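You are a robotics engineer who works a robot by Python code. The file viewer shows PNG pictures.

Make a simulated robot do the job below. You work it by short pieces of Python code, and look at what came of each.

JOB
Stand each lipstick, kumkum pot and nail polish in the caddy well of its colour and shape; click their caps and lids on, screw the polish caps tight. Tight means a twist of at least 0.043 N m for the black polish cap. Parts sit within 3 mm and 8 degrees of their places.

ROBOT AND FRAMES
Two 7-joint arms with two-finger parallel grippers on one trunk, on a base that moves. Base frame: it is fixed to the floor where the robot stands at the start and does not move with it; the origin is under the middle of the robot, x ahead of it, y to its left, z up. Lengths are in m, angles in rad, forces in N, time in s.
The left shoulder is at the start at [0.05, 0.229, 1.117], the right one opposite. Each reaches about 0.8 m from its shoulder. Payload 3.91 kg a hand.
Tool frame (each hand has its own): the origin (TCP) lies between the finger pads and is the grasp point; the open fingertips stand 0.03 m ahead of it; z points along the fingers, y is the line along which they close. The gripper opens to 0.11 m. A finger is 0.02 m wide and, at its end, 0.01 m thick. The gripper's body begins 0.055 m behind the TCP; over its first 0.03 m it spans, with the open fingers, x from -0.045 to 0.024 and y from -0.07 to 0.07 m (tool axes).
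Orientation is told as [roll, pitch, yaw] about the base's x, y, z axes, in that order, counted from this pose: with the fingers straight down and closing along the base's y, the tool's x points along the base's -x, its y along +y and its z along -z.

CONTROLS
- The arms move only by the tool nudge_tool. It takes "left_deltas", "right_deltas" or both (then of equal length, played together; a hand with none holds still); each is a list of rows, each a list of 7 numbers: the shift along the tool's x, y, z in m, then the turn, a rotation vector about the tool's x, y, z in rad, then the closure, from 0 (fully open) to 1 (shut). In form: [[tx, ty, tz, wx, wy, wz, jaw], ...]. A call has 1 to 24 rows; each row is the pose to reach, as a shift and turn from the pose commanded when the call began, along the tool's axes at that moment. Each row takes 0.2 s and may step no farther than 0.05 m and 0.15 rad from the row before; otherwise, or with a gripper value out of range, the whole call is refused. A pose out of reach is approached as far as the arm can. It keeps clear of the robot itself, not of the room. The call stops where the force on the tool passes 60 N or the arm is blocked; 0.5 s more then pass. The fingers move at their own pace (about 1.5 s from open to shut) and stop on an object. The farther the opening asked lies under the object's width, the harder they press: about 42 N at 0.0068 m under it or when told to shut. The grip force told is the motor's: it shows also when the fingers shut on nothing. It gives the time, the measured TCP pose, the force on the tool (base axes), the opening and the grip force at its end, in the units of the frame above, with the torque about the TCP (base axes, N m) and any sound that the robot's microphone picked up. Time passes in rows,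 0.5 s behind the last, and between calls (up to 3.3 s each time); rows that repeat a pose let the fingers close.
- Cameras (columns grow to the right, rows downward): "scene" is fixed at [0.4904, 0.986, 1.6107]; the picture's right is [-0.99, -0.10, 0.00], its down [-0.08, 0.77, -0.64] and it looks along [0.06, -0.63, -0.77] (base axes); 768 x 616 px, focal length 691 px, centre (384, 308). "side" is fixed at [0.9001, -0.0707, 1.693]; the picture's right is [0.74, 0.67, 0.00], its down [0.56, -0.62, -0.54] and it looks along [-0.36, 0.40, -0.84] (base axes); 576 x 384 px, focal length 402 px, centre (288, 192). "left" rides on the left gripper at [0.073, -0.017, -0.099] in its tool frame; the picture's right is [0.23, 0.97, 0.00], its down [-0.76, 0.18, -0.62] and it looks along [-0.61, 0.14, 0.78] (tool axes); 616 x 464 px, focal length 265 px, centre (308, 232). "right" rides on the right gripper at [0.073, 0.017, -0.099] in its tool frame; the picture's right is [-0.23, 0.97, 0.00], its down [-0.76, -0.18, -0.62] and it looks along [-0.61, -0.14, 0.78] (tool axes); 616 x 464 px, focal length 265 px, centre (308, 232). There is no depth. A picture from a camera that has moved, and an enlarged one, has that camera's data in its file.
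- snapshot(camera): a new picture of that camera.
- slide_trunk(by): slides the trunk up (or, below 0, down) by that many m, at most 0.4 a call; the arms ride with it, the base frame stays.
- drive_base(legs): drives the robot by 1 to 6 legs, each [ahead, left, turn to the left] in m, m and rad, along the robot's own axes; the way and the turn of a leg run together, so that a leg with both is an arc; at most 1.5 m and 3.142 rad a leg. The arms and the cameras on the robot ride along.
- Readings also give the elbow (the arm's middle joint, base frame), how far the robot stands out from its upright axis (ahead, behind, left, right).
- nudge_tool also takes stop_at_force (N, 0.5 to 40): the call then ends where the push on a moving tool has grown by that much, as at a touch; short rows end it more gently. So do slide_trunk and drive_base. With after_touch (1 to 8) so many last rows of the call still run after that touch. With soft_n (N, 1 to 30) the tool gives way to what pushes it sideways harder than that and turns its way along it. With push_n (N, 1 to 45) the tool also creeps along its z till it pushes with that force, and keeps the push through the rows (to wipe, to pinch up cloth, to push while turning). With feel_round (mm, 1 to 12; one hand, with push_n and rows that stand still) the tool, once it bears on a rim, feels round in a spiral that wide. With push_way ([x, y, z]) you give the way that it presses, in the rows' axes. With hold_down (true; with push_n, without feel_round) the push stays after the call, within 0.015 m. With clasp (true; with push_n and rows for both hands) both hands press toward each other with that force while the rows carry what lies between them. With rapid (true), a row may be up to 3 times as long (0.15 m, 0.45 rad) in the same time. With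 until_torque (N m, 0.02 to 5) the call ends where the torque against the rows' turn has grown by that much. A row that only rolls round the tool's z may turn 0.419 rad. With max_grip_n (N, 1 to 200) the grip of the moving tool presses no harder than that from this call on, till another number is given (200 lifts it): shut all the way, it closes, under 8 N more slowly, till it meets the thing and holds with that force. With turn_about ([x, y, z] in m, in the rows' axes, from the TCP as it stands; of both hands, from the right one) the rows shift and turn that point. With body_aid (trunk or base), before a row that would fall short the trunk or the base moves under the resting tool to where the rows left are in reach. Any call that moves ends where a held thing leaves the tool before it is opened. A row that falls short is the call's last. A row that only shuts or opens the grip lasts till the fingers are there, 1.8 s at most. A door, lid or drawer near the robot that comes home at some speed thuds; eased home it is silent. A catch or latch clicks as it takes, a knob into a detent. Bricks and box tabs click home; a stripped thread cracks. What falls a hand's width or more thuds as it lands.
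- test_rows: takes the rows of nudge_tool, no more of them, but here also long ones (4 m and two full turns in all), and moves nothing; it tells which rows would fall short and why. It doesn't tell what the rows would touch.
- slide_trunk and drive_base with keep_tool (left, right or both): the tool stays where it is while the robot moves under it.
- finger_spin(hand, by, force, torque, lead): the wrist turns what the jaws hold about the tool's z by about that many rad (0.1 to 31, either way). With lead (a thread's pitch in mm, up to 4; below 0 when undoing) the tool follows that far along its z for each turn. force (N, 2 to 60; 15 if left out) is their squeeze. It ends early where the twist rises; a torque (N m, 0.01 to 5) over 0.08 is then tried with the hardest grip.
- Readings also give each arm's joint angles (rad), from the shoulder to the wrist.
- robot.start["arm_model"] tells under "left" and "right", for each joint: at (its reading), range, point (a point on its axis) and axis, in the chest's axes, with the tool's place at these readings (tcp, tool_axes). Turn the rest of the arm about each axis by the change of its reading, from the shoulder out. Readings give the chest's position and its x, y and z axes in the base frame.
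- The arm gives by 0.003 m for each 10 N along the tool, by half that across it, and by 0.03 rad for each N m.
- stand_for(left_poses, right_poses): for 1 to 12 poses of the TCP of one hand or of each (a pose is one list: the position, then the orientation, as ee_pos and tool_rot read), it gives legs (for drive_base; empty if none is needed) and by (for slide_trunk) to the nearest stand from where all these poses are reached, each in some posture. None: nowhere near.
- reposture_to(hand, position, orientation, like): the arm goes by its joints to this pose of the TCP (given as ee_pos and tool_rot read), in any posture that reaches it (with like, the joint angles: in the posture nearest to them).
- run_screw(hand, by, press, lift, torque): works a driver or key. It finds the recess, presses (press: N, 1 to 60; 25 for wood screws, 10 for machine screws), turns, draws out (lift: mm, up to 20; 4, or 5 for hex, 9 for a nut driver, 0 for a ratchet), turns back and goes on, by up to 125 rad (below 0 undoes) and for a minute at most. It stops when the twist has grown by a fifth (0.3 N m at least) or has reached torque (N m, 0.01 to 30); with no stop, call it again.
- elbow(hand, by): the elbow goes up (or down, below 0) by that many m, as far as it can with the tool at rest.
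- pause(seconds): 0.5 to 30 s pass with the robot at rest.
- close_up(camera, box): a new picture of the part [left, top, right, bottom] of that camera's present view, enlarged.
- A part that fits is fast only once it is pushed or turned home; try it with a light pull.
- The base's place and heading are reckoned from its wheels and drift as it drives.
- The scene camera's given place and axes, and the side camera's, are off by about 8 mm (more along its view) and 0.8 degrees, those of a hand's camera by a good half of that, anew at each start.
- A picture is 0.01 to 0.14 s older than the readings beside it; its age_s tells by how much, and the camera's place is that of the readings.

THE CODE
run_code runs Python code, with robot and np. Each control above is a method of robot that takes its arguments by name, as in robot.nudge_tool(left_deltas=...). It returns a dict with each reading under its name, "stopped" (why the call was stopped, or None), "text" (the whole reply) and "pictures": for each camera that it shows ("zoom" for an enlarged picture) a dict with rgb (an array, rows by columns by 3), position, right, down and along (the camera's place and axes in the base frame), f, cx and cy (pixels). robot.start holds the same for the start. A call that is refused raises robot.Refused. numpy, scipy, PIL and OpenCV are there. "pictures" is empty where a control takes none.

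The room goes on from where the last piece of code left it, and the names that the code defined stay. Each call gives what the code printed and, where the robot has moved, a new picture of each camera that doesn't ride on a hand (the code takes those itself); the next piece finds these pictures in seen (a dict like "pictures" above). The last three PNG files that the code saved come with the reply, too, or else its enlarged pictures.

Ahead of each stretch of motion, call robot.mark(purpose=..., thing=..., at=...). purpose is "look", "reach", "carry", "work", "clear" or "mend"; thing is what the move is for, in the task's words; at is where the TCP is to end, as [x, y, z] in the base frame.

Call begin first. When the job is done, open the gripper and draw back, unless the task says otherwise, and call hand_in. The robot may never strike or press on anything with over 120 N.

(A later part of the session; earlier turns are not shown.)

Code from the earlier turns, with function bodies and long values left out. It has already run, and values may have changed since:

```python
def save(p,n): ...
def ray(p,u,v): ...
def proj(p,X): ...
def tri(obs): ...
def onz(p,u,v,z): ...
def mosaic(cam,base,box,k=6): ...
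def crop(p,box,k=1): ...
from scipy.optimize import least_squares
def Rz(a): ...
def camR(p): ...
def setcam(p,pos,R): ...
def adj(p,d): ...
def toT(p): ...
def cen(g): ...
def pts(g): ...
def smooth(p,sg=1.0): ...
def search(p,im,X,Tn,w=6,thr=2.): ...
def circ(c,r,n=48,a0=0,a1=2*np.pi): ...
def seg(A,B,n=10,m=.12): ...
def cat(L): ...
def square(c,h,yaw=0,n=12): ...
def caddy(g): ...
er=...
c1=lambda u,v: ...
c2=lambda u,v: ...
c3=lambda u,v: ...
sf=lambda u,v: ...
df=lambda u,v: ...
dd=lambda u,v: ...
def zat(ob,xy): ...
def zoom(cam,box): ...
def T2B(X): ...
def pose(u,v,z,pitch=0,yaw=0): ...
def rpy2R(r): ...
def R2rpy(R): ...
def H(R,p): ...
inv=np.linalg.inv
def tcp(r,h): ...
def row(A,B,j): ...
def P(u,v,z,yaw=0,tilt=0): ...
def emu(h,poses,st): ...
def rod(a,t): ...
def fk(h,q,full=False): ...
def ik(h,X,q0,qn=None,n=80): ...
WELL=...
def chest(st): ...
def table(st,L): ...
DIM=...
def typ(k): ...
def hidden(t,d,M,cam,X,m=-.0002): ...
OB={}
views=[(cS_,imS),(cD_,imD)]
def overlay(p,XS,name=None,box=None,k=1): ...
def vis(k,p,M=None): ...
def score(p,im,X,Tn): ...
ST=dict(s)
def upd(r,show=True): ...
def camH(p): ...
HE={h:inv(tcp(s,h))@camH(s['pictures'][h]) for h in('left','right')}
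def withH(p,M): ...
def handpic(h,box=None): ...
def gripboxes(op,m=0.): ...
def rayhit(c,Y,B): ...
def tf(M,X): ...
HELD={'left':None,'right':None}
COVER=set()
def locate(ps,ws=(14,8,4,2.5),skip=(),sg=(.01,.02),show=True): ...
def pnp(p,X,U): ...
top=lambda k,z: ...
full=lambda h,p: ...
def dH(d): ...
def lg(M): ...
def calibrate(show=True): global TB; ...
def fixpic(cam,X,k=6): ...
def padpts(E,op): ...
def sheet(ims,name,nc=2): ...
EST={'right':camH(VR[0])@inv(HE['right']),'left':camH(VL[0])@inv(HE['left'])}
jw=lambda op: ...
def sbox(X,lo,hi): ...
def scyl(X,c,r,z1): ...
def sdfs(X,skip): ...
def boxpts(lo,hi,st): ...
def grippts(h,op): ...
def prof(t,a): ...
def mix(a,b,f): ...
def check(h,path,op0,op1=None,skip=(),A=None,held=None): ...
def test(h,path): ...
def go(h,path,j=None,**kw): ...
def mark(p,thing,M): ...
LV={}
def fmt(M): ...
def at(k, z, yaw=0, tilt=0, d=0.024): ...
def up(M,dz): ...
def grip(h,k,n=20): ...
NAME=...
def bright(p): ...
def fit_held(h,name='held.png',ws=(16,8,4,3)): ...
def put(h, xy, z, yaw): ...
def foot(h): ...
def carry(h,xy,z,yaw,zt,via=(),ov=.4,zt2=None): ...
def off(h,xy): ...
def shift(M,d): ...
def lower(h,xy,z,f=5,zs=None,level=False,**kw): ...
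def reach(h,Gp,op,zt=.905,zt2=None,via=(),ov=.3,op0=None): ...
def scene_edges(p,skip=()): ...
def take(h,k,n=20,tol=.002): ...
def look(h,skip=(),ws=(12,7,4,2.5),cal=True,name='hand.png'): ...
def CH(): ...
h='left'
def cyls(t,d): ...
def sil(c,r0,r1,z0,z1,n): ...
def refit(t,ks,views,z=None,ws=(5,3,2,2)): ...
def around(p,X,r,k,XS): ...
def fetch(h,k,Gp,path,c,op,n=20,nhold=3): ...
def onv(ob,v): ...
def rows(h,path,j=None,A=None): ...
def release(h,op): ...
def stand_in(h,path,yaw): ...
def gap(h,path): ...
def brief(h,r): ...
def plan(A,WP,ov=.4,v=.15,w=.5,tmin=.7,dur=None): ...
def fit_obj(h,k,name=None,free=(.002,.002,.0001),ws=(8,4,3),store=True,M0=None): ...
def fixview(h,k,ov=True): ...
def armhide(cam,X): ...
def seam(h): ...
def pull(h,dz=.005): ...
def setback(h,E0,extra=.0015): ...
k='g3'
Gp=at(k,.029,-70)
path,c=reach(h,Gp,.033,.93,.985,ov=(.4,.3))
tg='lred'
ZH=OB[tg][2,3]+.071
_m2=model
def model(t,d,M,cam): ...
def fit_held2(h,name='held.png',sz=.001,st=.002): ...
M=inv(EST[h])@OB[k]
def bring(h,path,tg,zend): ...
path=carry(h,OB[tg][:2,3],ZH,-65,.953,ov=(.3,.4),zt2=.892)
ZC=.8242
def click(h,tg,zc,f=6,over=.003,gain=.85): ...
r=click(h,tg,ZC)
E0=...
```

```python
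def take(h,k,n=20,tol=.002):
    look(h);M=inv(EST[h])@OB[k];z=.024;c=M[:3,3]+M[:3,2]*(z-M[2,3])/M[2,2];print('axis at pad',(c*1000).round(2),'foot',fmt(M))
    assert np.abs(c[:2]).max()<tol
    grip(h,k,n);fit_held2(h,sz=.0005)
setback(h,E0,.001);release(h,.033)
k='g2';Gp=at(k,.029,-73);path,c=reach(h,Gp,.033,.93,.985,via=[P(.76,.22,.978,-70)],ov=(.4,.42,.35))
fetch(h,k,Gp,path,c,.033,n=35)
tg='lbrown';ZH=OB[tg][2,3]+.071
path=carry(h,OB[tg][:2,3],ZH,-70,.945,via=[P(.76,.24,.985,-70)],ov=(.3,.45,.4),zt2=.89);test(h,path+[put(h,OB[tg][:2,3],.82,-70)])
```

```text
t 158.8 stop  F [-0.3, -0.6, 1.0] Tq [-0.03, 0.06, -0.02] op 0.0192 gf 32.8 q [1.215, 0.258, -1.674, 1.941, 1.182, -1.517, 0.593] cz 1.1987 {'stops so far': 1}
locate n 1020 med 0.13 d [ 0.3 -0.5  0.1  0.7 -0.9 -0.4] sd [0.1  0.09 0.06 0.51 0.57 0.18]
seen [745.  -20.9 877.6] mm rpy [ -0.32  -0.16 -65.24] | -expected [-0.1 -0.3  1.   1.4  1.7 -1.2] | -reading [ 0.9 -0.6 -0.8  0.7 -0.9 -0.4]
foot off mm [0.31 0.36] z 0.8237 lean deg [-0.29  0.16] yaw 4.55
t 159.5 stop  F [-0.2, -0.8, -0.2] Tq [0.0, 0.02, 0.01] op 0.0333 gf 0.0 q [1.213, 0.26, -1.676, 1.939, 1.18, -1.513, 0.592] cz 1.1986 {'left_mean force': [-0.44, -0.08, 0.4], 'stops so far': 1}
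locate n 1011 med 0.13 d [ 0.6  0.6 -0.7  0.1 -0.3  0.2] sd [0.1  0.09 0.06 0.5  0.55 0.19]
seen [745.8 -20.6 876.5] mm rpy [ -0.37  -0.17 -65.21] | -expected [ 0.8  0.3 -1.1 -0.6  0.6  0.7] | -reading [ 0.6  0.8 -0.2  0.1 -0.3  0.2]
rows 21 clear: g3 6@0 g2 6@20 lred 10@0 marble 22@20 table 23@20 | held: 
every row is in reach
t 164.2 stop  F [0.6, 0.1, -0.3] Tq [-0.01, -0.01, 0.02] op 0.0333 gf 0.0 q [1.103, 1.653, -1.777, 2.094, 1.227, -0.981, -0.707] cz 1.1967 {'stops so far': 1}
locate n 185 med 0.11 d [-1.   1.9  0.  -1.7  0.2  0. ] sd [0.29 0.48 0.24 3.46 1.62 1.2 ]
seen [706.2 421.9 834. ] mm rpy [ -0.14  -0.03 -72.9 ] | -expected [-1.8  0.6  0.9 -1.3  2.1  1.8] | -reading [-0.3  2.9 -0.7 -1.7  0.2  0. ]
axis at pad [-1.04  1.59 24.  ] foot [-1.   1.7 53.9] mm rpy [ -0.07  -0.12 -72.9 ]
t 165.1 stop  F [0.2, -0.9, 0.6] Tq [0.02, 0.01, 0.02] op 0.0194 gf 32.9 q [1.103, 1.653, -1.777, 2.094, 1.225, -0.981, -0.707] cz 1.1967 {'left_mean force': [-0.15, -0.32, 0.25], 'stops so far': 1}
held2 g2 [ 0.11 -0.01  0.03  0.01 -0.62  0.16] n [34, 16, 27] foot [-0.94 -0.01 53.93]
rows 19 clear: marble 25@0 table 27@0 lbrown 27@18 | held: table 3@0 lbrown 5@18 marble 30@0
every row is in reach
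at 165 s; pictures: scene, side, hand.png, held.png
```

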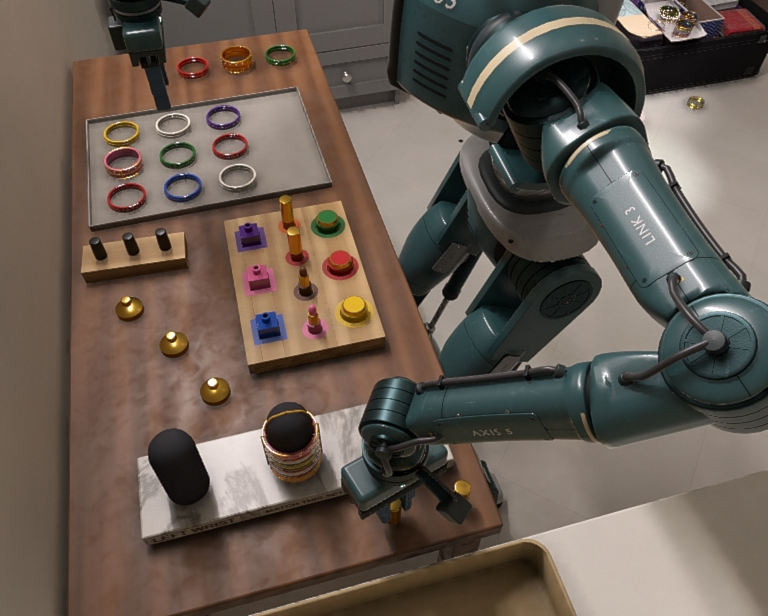

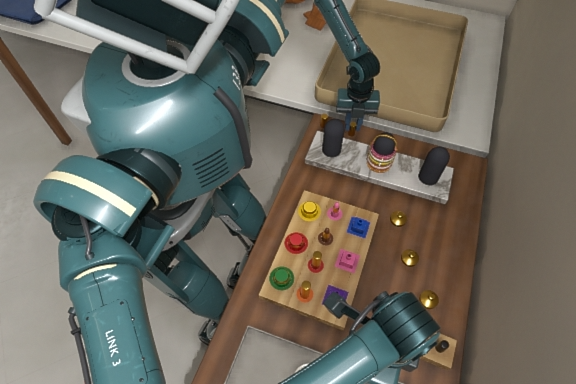

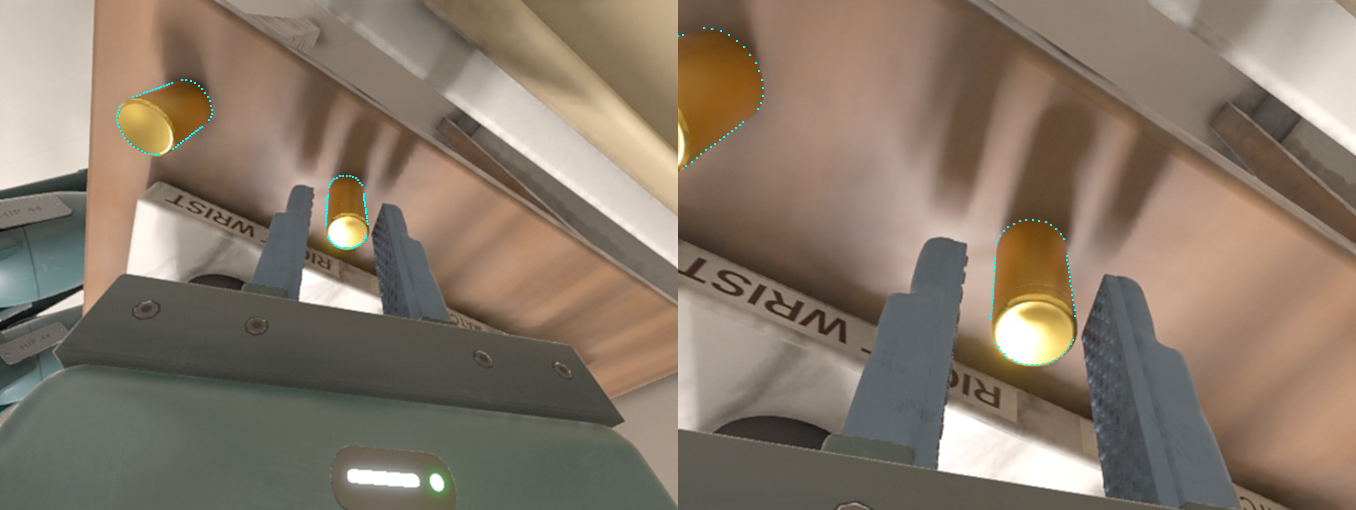

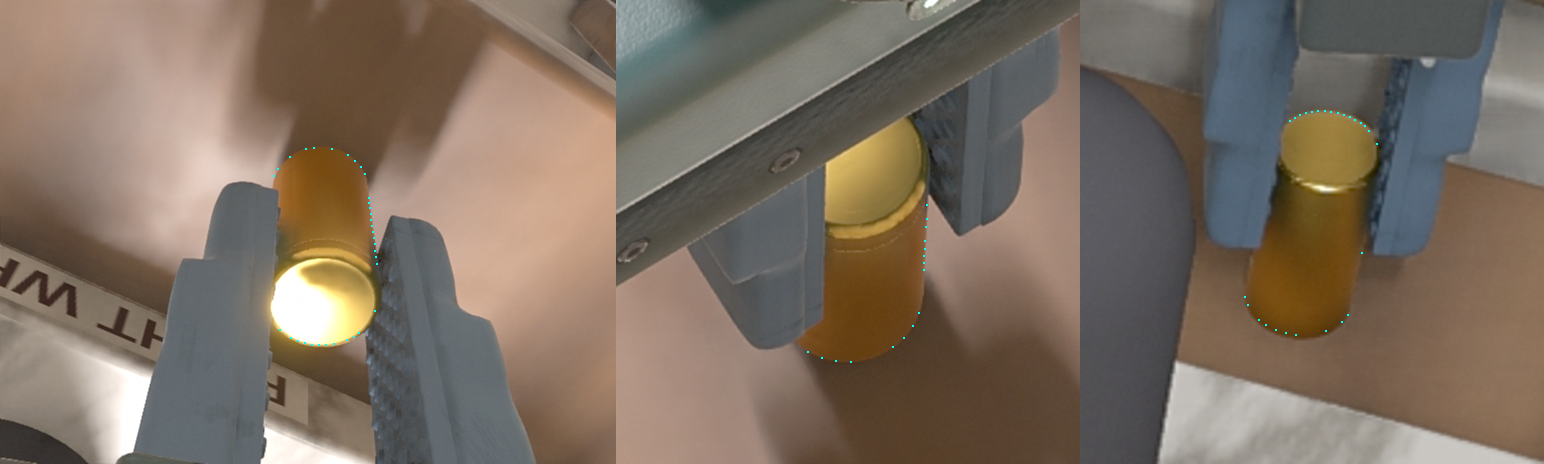

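```python
def capit(h,path,tg,zc,**kw):
    global E0
    bring(h,path,tg,zc)
    assert np.linalg.norm(foot(h)[:2,3]-OB[tg][:2,3])<.005 and np.abs(foot(h)[:2,2]).max()<.025
    r=click(h,tg,zc,**kw)
    if 'snap' in str(r.get('heard')):E0=pull(h)
    else:sheet([fit_obj(h,tg,store=False)]+fixview(h,tg),'stuck.png',3)
ZC=.8237
capit(h,path,tg,ZC)
```

```text
every row is in reach
t 169.3 stop  F [-0.5, -0.3, -0.3] Tq [0.02, -0.03, 0.02] op 0.0194 gf 32.9 q [1.269, 0.508, -1.607, 2.168, 1.246, -1.573, 0.466] cz 1.1984 {'stops so far': 1}
locate n 1153 med 0.13 d [-0.4 -0.4  1.   3.2  1.5  0.5] sd [0.13 0.1  0.07 0.47 0.56 0.19]
seen [744.5  52.4 918.5] mm rpy [  0.29   0.2  -70.06] | -expected [-0.3 -0.2  0.3  5.8 -5.7 -1.1] | -reading [-0.8  0.1  1.1  3.2  1.5  0.5]
held2 g2 [-0.02  0.04  0.62  0.07 -0.21 -0.  ] n [42, 0, 18] foot [-0.96  0.02 54.56]
fit lbrown [ 0.1   0.18 -0.  ] n 75
foot off mm [-0.05 -0.07] z 0.864 lean deg [-0.33 -0.32] yaw 2.82
t 172.4 stop stopped in row 12 (left hand): the force on the tool changed by as much as was asked; the commanded pose now l F [-0.5, 0.1, 0.7] Tq [0.05, 0.02, -0.02] op 0.0194 gf 33.1 q [1.201, 0.496, -1.669, 2.11, 1.148, -1.52, 0.443] cz 1.1983 {'heard': 'snap', 'stops so far': 1}
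locate n 812 med 0.14 d [ 0.1 -0.5  0.   3.5  1.3 -1. ] sd [0.12 0.1  0.07 0.55 0.65 0.23]
seen [745.3  51.  878.8] mm rpy [  0.36   0.56 -70.09] | -expected [-0.1 -0.2 -0.2  3.5  1.3 -1. ] | -reading [-0.1 -0.2 -0.2  3.5  1.3 -1. ]
foot off mm [ 0.72 -1.04] z 0.8243 lean deg [-0.28 -0.68] yaw 2.79
t 173.0 stop  F [0.0, 0.5, -0.8] Tq [0.06, 0.01, 0.04] op 0.0194 gf 32.9 q [1.206, 0.503, -1.658, 2.121, 1.161, -1.522, 0.443] cz 1.1984 {'stops so far': 1}
locate n 862 med 0.13 d [-0.1  0.3 -0.9  2.3  0.4 -0.4] sd [0.12 0.1  0.07 0.55 0.64 0.23]
seen [745.1  51.5 883. ] mm rpy [  0.1    0.25 -70.06] | -expected [-0.2  0.4 -0.9 -6.7  2.5  0.6] | -reading [-0.1  0.7 -1.3  2.3  0.4 -0.4]
rose 4.133336573730495
at 173 s; pictures: scene, side, over.png, pull.png
```

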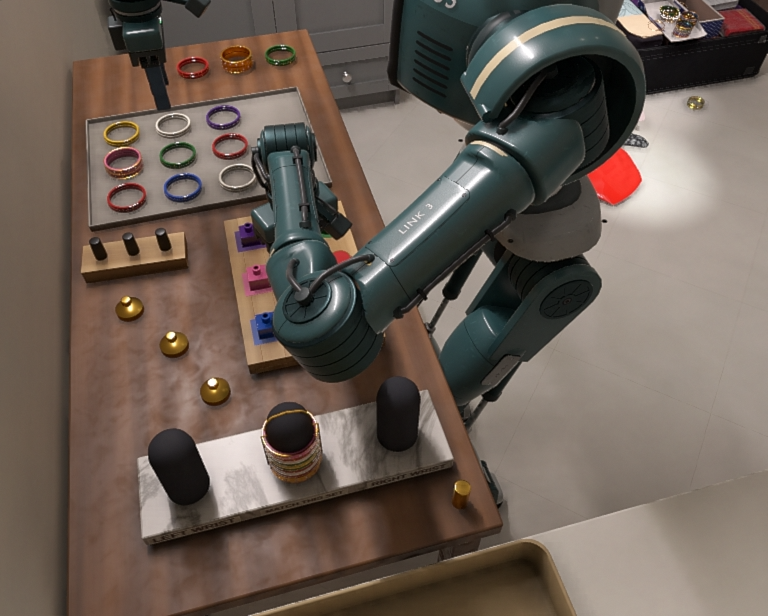

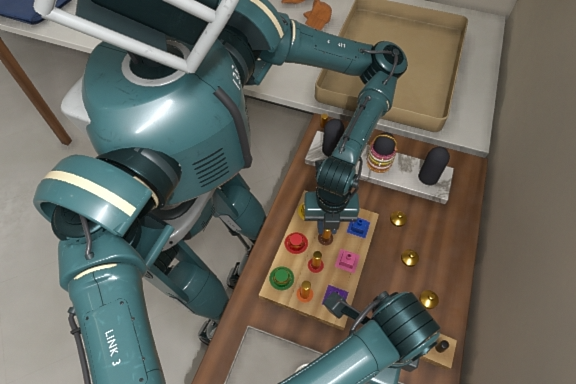

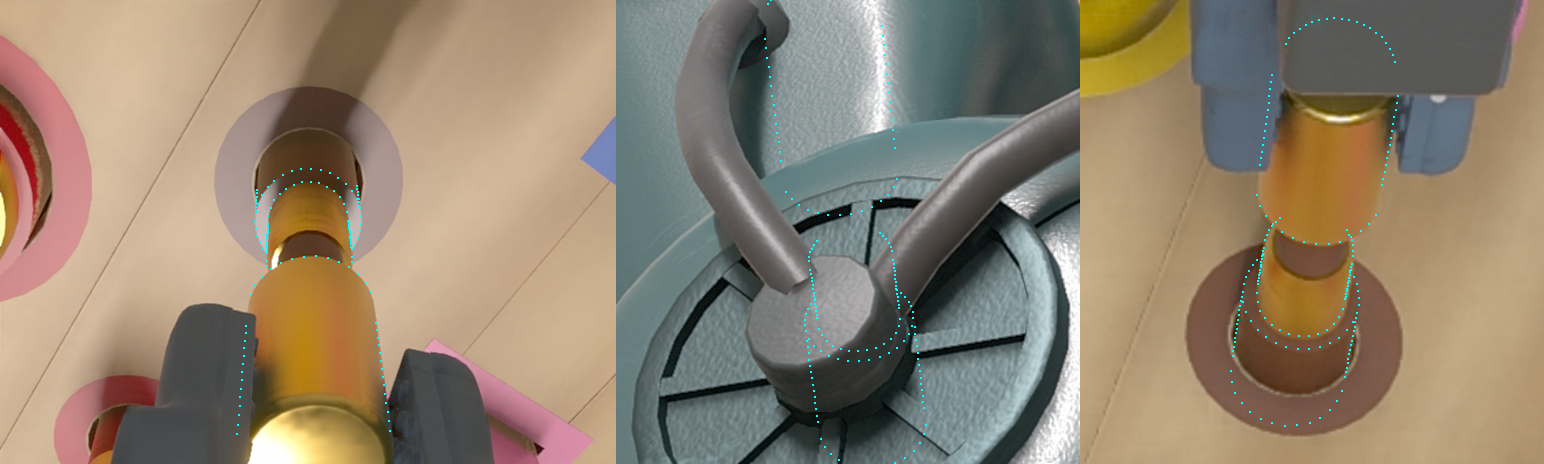

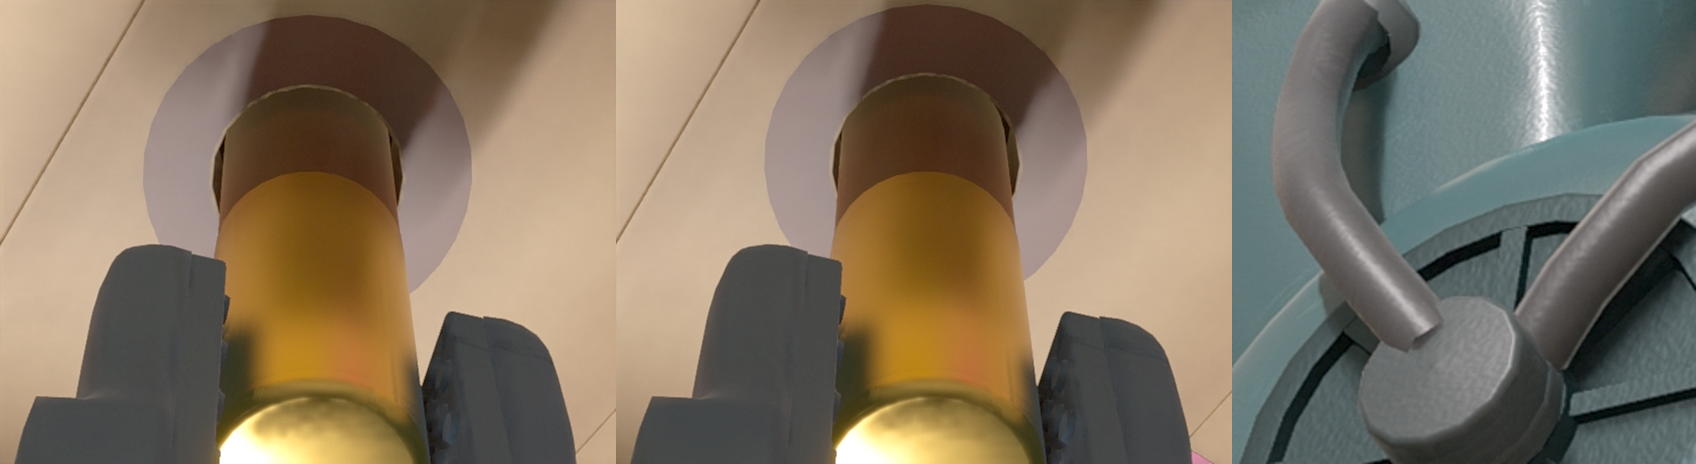

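```python
setback(h,E0,.001);release(h,.033)
k='g1';Gp=at(k,.029,-65);path,c=reach(h,Gp,.033,.93,.95,via=[P(.755,.34,.98,-68)],ov=(.4,.55,.35))
fetch(h,k,Gp,path,c,.033,n=35)
tg='lpink';ZH=OB[tg][2,3]+.071
path=carry(h,OB[tg][:2,3],ZH,-60,.915,via=[P(.745,.35,.99,-62)],ov=(.35,.55,.4),zt2=.905);test(h,path+[put(h,OB[tg][:2,3],.82,-60)])
```

```text
t 173.7 stop  F [-0.7, -0.4, 0.2] Tq [-0.01, 0.01, -0.02] op 0.0194 gf 32.5 q [1.199, 0.503, -1.663, 2.114, 1.15, -1.515, 0.44] cz 1.1984 {'stops so far': 1}
locate n 826 med 0.14 d [ 0.6 -0.3  1.4  4.1  1.3 -0.4] sd [0.12 0.1  0.07 0.56 0.63 0.24]
seen [745.1  51.6 879.9] mm rpy [  0.08   0.24 -70.05] | -expected [-0.   0.1  2.1 -0.1  0.2  0. ] | -reading [ 0.8  0.1  0.2  4.1  1.3 -0.4]
foot off mm [ 0.58 -1.69] z 0.8254 lean deg [-0.12 -0.29] yaw 2.83
t 174.3 stop  F [0.8, -0.4, 0.1] Tq [-0.05, -0.01, -0.01] op 0.0335 gf 0.0 q [1.199, 0.503, -1.663, 2.114, 1.15, -1.515, 0.438] cz 1.1984 {'left_mean force': [0.23, 0.35, 0.09], 'stops so far': 1}
locate n 847 med 0.13 d [ 0.6 -0.3 -0.1  3.9  1.6 -0.3] sd [0.12 0.09 0.07 0.54 0.61 0.24]
seen [745.1  51.6 879.4] mm rpy [  0.07   0.24 -70.05] | -expected [ 0.   0.  -0.6 -0.1  0.2  0. ] | -reading [ 0.9  0.1 -0.3  3.9  1.6 -0.3]
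rows 20 clear: g1 6@18 g2 7@0 lbrown 11@0 table 23@19 post1 24@11 marble 24@19 | held: 
every row is in reach
t 178.8 stop  F [-0.4, 0.3, 0.4] Tq [0.0, -0.01, 0.02] op 0.0335 gf 0.1 q [1.162, 1.892, -2.011, 2.267, 1.066, -0.876, -0.583] cz 1.197 {'stops so far': 1}
locate n 108 med 0.07 d [-1.6  2.5  0.8 -0.7  0.2 -0. ] sd [0.34 0.41 0.35 2.34 1.9  2.  ]
seen [617.2 424.3 833.1] mm rpy [ -0.19  -0.2  -65.11] | -expected [-1.9  1.9 -0.  -4.5  1.5 -1.9] | -reading [-1.3  2.9  1.7 -0.7  0.2 -0. ]
axis at pad [-2.46  1.02 24.  ] foot [-2.4  1.1 53. ] mm rpy [ -0.26  -0.09 -65.11]
t 180.0 stop  F [0.4, 0.6, -1.2] Tq [0.01, -0.03, -0.01] op 0.0194 gf 32.2 q [1.162, 1.892, -2.011, 2.267, 1.066, -0.876, -0.583] cz 1.197 {'left_mean force': [-0.05, 0.14, 0.28], 'stops so far': 1}
held2 g1 [ 0.12  0.18  0.2  -0.09 -0.57 -0.38] n [35, 17, 22] foot [-2.26  0.19 53.16]
rows 18 clear: table 26@0 lpink 26@17 marble 27@0 | held: table 3@0 lpink 5@17 post1 26@8
every row is in reach
at 180 s; pictures: scene, side, hand.png, held.png
```

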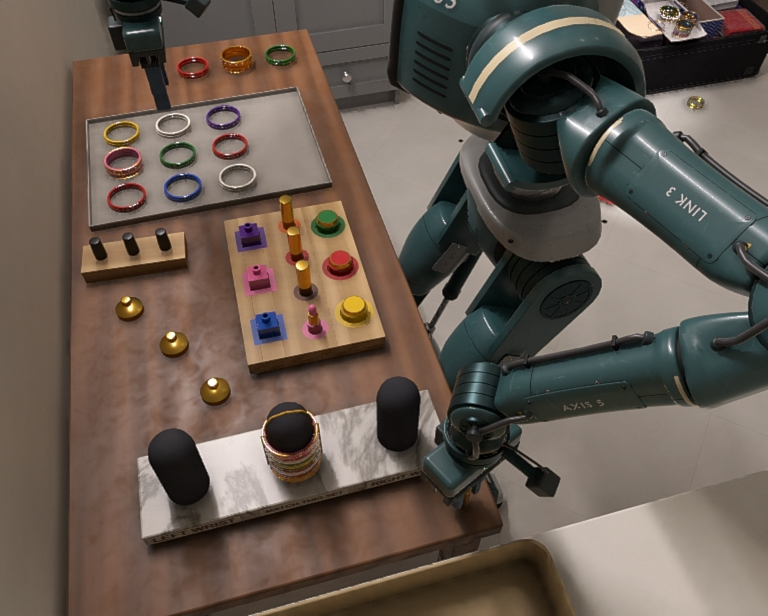

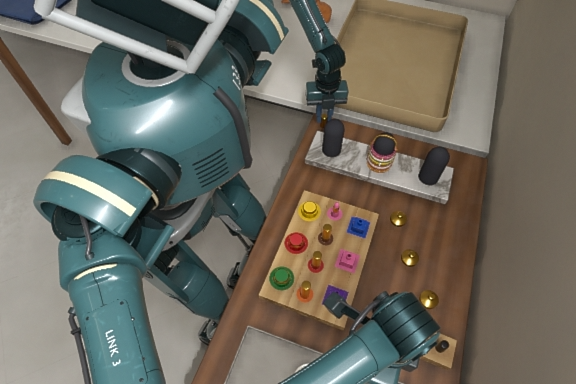

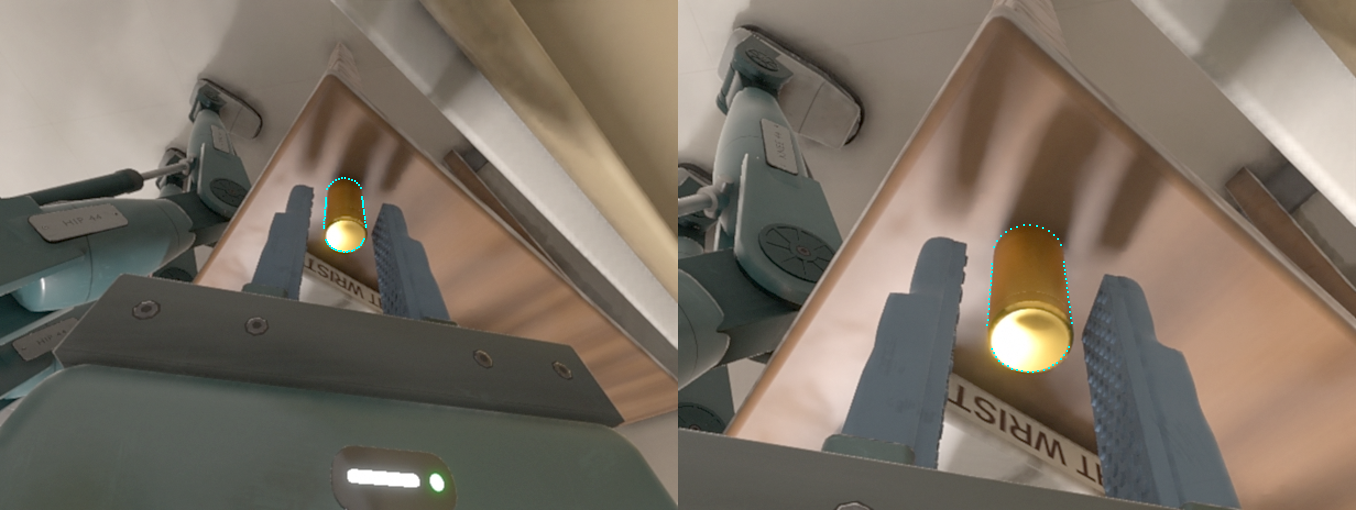

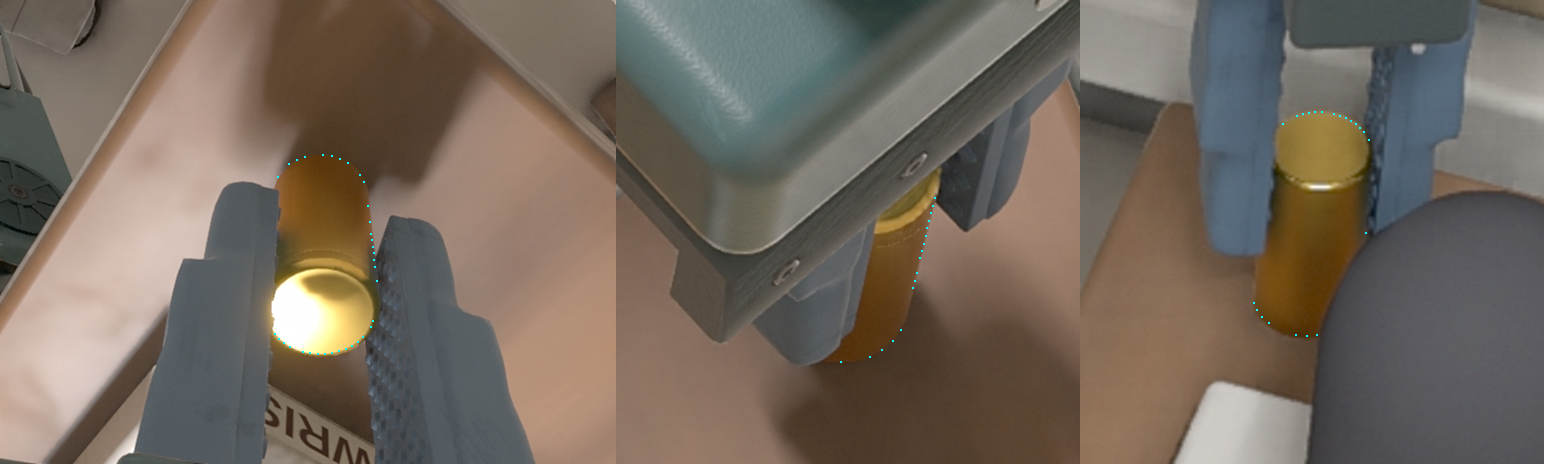

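```python
def fit_fixed(ks,X0=None,ws=(8,5,3),tilt=True):
    # rigid fit of a part (with its cap) in both fixed cameras
    c=OB[ks[0]][:3,3].copy();ps=[bright(fixpic(cam,c+[0,0,.04])) for cam in('scene','side')];ims=[smooth(p) for p in ps];x=np.zeros(6)
    mk=lambda x,k:H(np.eye(3),c)@dH(x)@H(np.eye(3),-c)@OB[k]
    for w in ws:
        EE=[]
        for p,im in zip(ps,ims):
            cam=p['position']
            for k in ks:
                t=typ(k);X,Tn=model(t,DIM[t],mk(x,k),cam);e=search(p,im,X,Tn,w,1.5);ok=e[2]&~armhide(cam,X)&((X[:,2]>.808)|(c[2]<.785))
                for k2 in OB:
                    if np.linalg.norm(OB[k2][:2,3]-c[:2])<.11:ok&=~hidden(typ(k2),DIM[typ(k2)],mk(x,k2) if k2 in ks else OB[k2],cam,X)
                EE.append((p,k,(e[0],e[1],ok)))
        o=least_squares(lambda x:np.concatenate([er(p,model(typ(k),DIM[typ(k)],mk(x,k),p['position'])[0],e) for p,k,e in EE]+[x/np.array([.003]*3+[.05]*3)]),x,x_scale=.001,loss='soft_l1',f_scale=.7);x=o.x
    print(ks,'shift mm',(x[:3]*1000).round(2),'turn deg',np.degrees(x[3:]).round(2),'n',[int(e[2].sum()) for _,_,e in EE],'| off well',((mk(x,ks[0])[:2,3]-WELL[ks[0]][:2])*1000).round(2) if ks[0] in WELL else '','z',[round(float(mk(x,k)[2,3]),4) for k in ks])
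    return [around(p,c+[0,0,.04],r,200/r,[model(typ(k),DIM[typ(k)],mk(x,k),p['position'])[0][e[2]] for q,k,e in EE if q is p]) for p,r in zip(ps,(160,95))],x
ims=[]
for ks in(['lor','g4'],['lred','g3'],['lbrown','g2']):ims+=fit_fixed(ks)[0]
sheet(ims[::2]+ims[1::2],'o1.png',3)
capit(h,path,tg,ZC)
```

```text
['lor', 'g4'] shift mm [ 0.57 -0.49 -0.13] turn deg [-0.54  0.02  0.  ] n [23, 49, 26, 45] | off well [0.69 0.25] z [0.7927, 0.8248]
['lred', 'g3'] shift mm [ 0.34 -0.97  0.03] turn deg [-1.34 -0.02  0.  ] n [19, 44, 26, 55] | off well [ 0.64 -0.61] z [0.7929, 0.8237]
['lbrown', 'g2'] shift mm [-0.18  0.58 -0.79] turn deg [-0.53 -0.15  0.  ] n [25, 45, 31, 47] | off well [ 0.4  -1.11] z [0.7925, 0.8246]
every row is in reach
t 183.9 stop  F [1.4, -0.1, 0.3] Tq [0.02, 0.01, -0.03] op 0.0194 gf 32.7 q [1.211, 0.791, -1.564, 2.281, 1.218, -1.548, 0.466] cz 1.1972 {'stops so far': 1}
locate n 713 med 0.15 d [ 1.4 -1.6  0.1  3.2  1.5 -0.7] sd [0.15 0.13 0.13 0.67 0.62 0.27]
seen [746.4 126.9 914.6] mm rpy [  0.02   0.04 -60.16] | -expected [ 2.3 -1.9 -2.6  5.  -1.5 -2.8] | -reading [ 0.3 -0.9  2.2  3.2  1.5 -0.7]
held2 g1 [ 0.21  0.12 -0.36 -0.01  0.28 -0.54] n [30, 0, 19] foot [-2.04  0.31 52.81]
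fit lpink [ 0.06  0.2  -0.  ] n 72
foot off mm [ 2.27 -1.56] z 0.8618 lean deg [-0.08 -0.3 ] yaw 5.0
t 186.4 stop  F [1.2, 0.6, 6.3] Tq [0.07, -0.02, 0.01] op 0.0194 gf 32.7 q [1.155, 0.78, -1.635, 2.236, 1.114, -1.478, 0.459] cz 1.1981 {'heard': 'snap', 'stops so far': 1}
locate n 506 med 0.14 d [ 0.4 -0.5  2.5  2.8  1.4  0.3] sd [0.16 0.13 0.11 0.77 0.79 0.32]
seen [744.4 127.5 877.2] mm rpy [  0.08   0.01 -60.1 ] | -expected [-0.  -0.7  3.7  0.1 -0.9  1. ] | -reading [0.5 0.2 0.9 2.8 1.4 0.3]
foot off mm [ 0.29 -0.9 ] z 0.8244 lean deg [-0.13 -0.3 ] yaw 5.05
t 187.1 stop  F [-1.5, 0.3, -0.9] Tq [0.06, -0.01, -0.03] op 0.0194 gf 32.8 q [1.157, 0.778, -1.632, 2.238, 1.121, -1.485, 0.463] cz 1.1979 {'stops so far': 1}
locate n 517 med 0.13 d [ 0.3 -0.1 -2.3  1.2  1.5  0.3] sd [0.15 0.13 0.11 0.78 0.77 0.32]
seen [743.9 127.2 878.2] mm rpy [  0.03   0.05 -60.1 ] | -expected [-0.4 -0.3 -4.   0.2  1.1  0. ] | -reading [ 0.8  0.4 -1.   1.2  1.5  0.3]
rose 1.0341428060294255
at 187 s; pictures: scene, side, o1.png, over.png, pull.png
```

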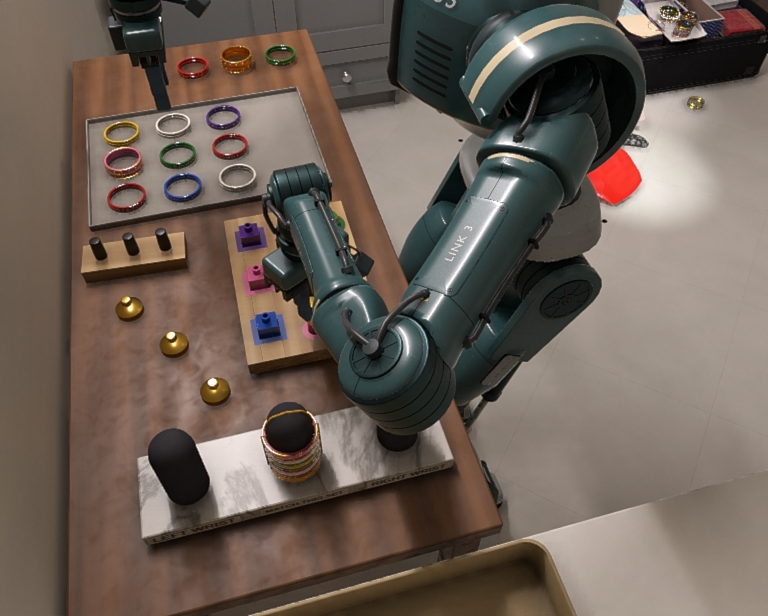

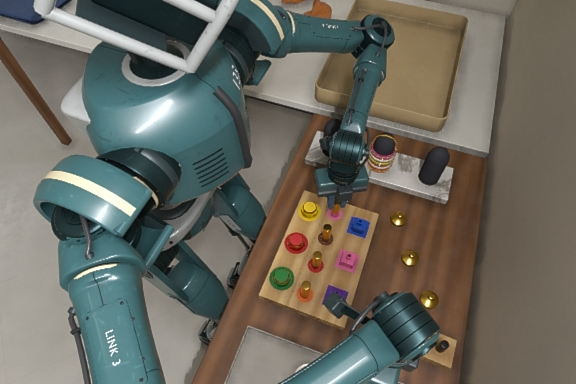

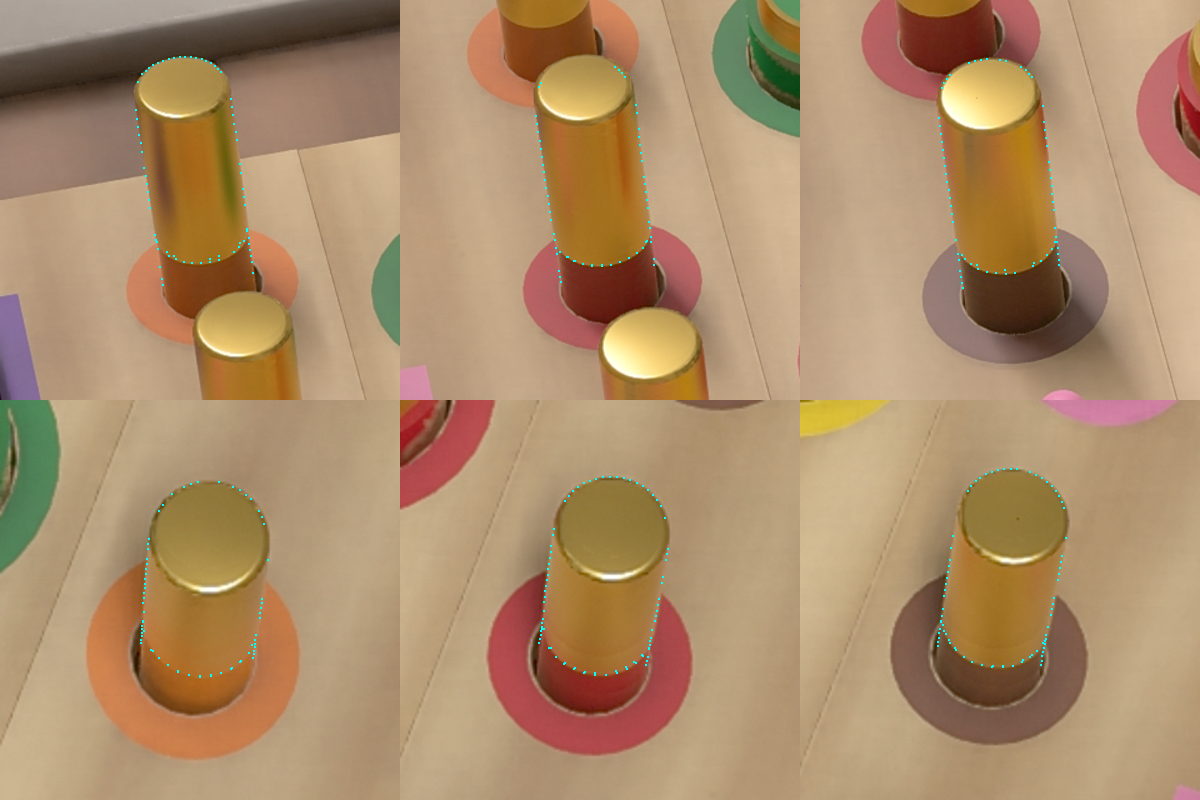

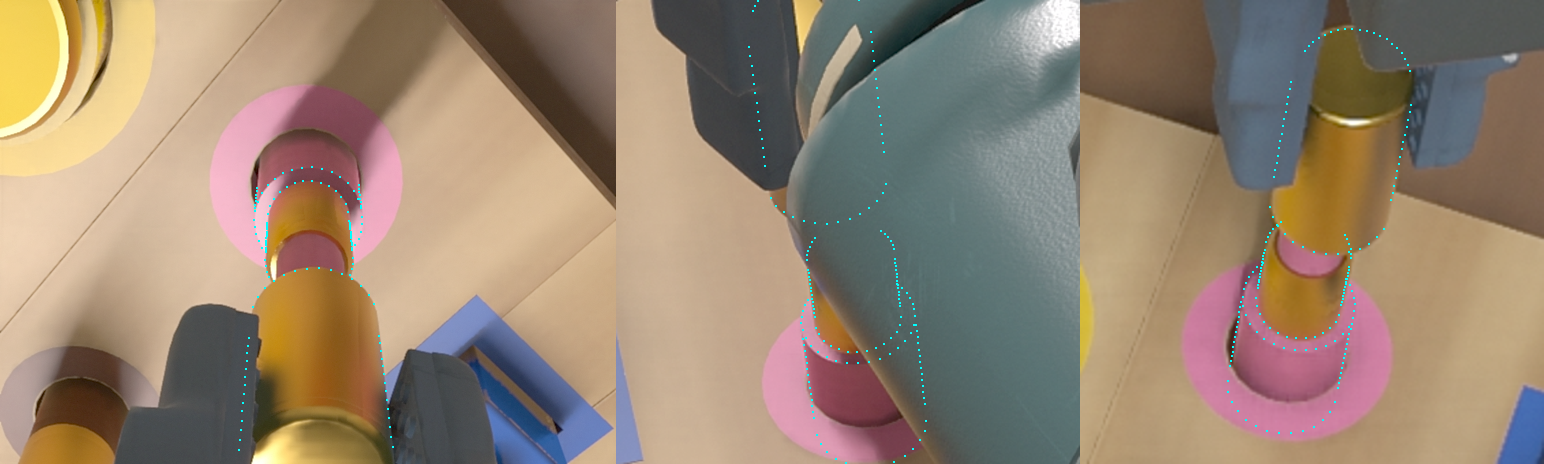

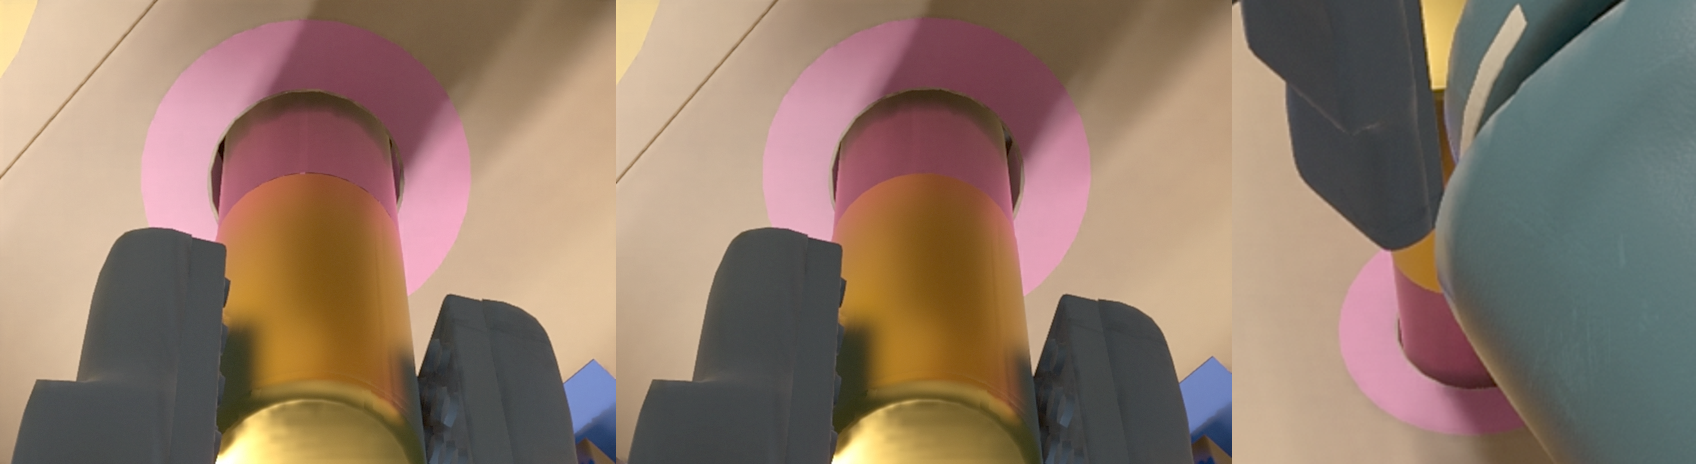

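```python
E1=E0.copy();pull(h,.003);E0=E1
def pull(h,dz=.0045):
    a=seam(h);E0=EST[h].copy();dz+=max(0,ST[h+'_ft_force'][2]-1.5)*.0004
    go(h,[up(E0,dz/2),up(E0,dz)]);look(h,name=None,cal=False,skip=[tg]);print('rose',(EST[h][2,3]-E0[2,3])*1000)
    X=foot(h)[:3,3];p=bright(fixpic('scene',X))
    sheet([a,seam(h),around(p,X,130,232/130,[])],'pull.png',3);return E0
sheet([around(bright(fixpic(c,top(kk,.015))),top(kk,.015),r,300/r,[]) for c,r in(('scene',110),('side',70)) for kk in('lid3','lid1')],'o1.png',2)
```

```text
t 187.8 stop  F [-0.3, 0.3, -0.1] Tq [0.0, 0.0, 0.01] op 0.0194 gf 32.6 q [1.164, 0.785, -1.627, 2.246, 1.129, -1.485, 0.459] cz 1.198 {'stops so far': 1}
locate n 525 med 0.13 d [ 0.1  0.  -0.3  3.9  0.7 -0.1] sd [0.16 0.14 0.11 0.82 0.78 0.3 ]
seen [744.  127.7 881.5] mm rpy [  0.08  -0.01 -60.13] | -expected [ 0.1  0.4  0.3 -0.4 -1.4 -0.4] | -reading [-0.   0.3 -1.4  3.9  0.7 -0.1]
rose 3.305214281739244
at 188 s; pictures: scene, side, pull.png, o1.png
```

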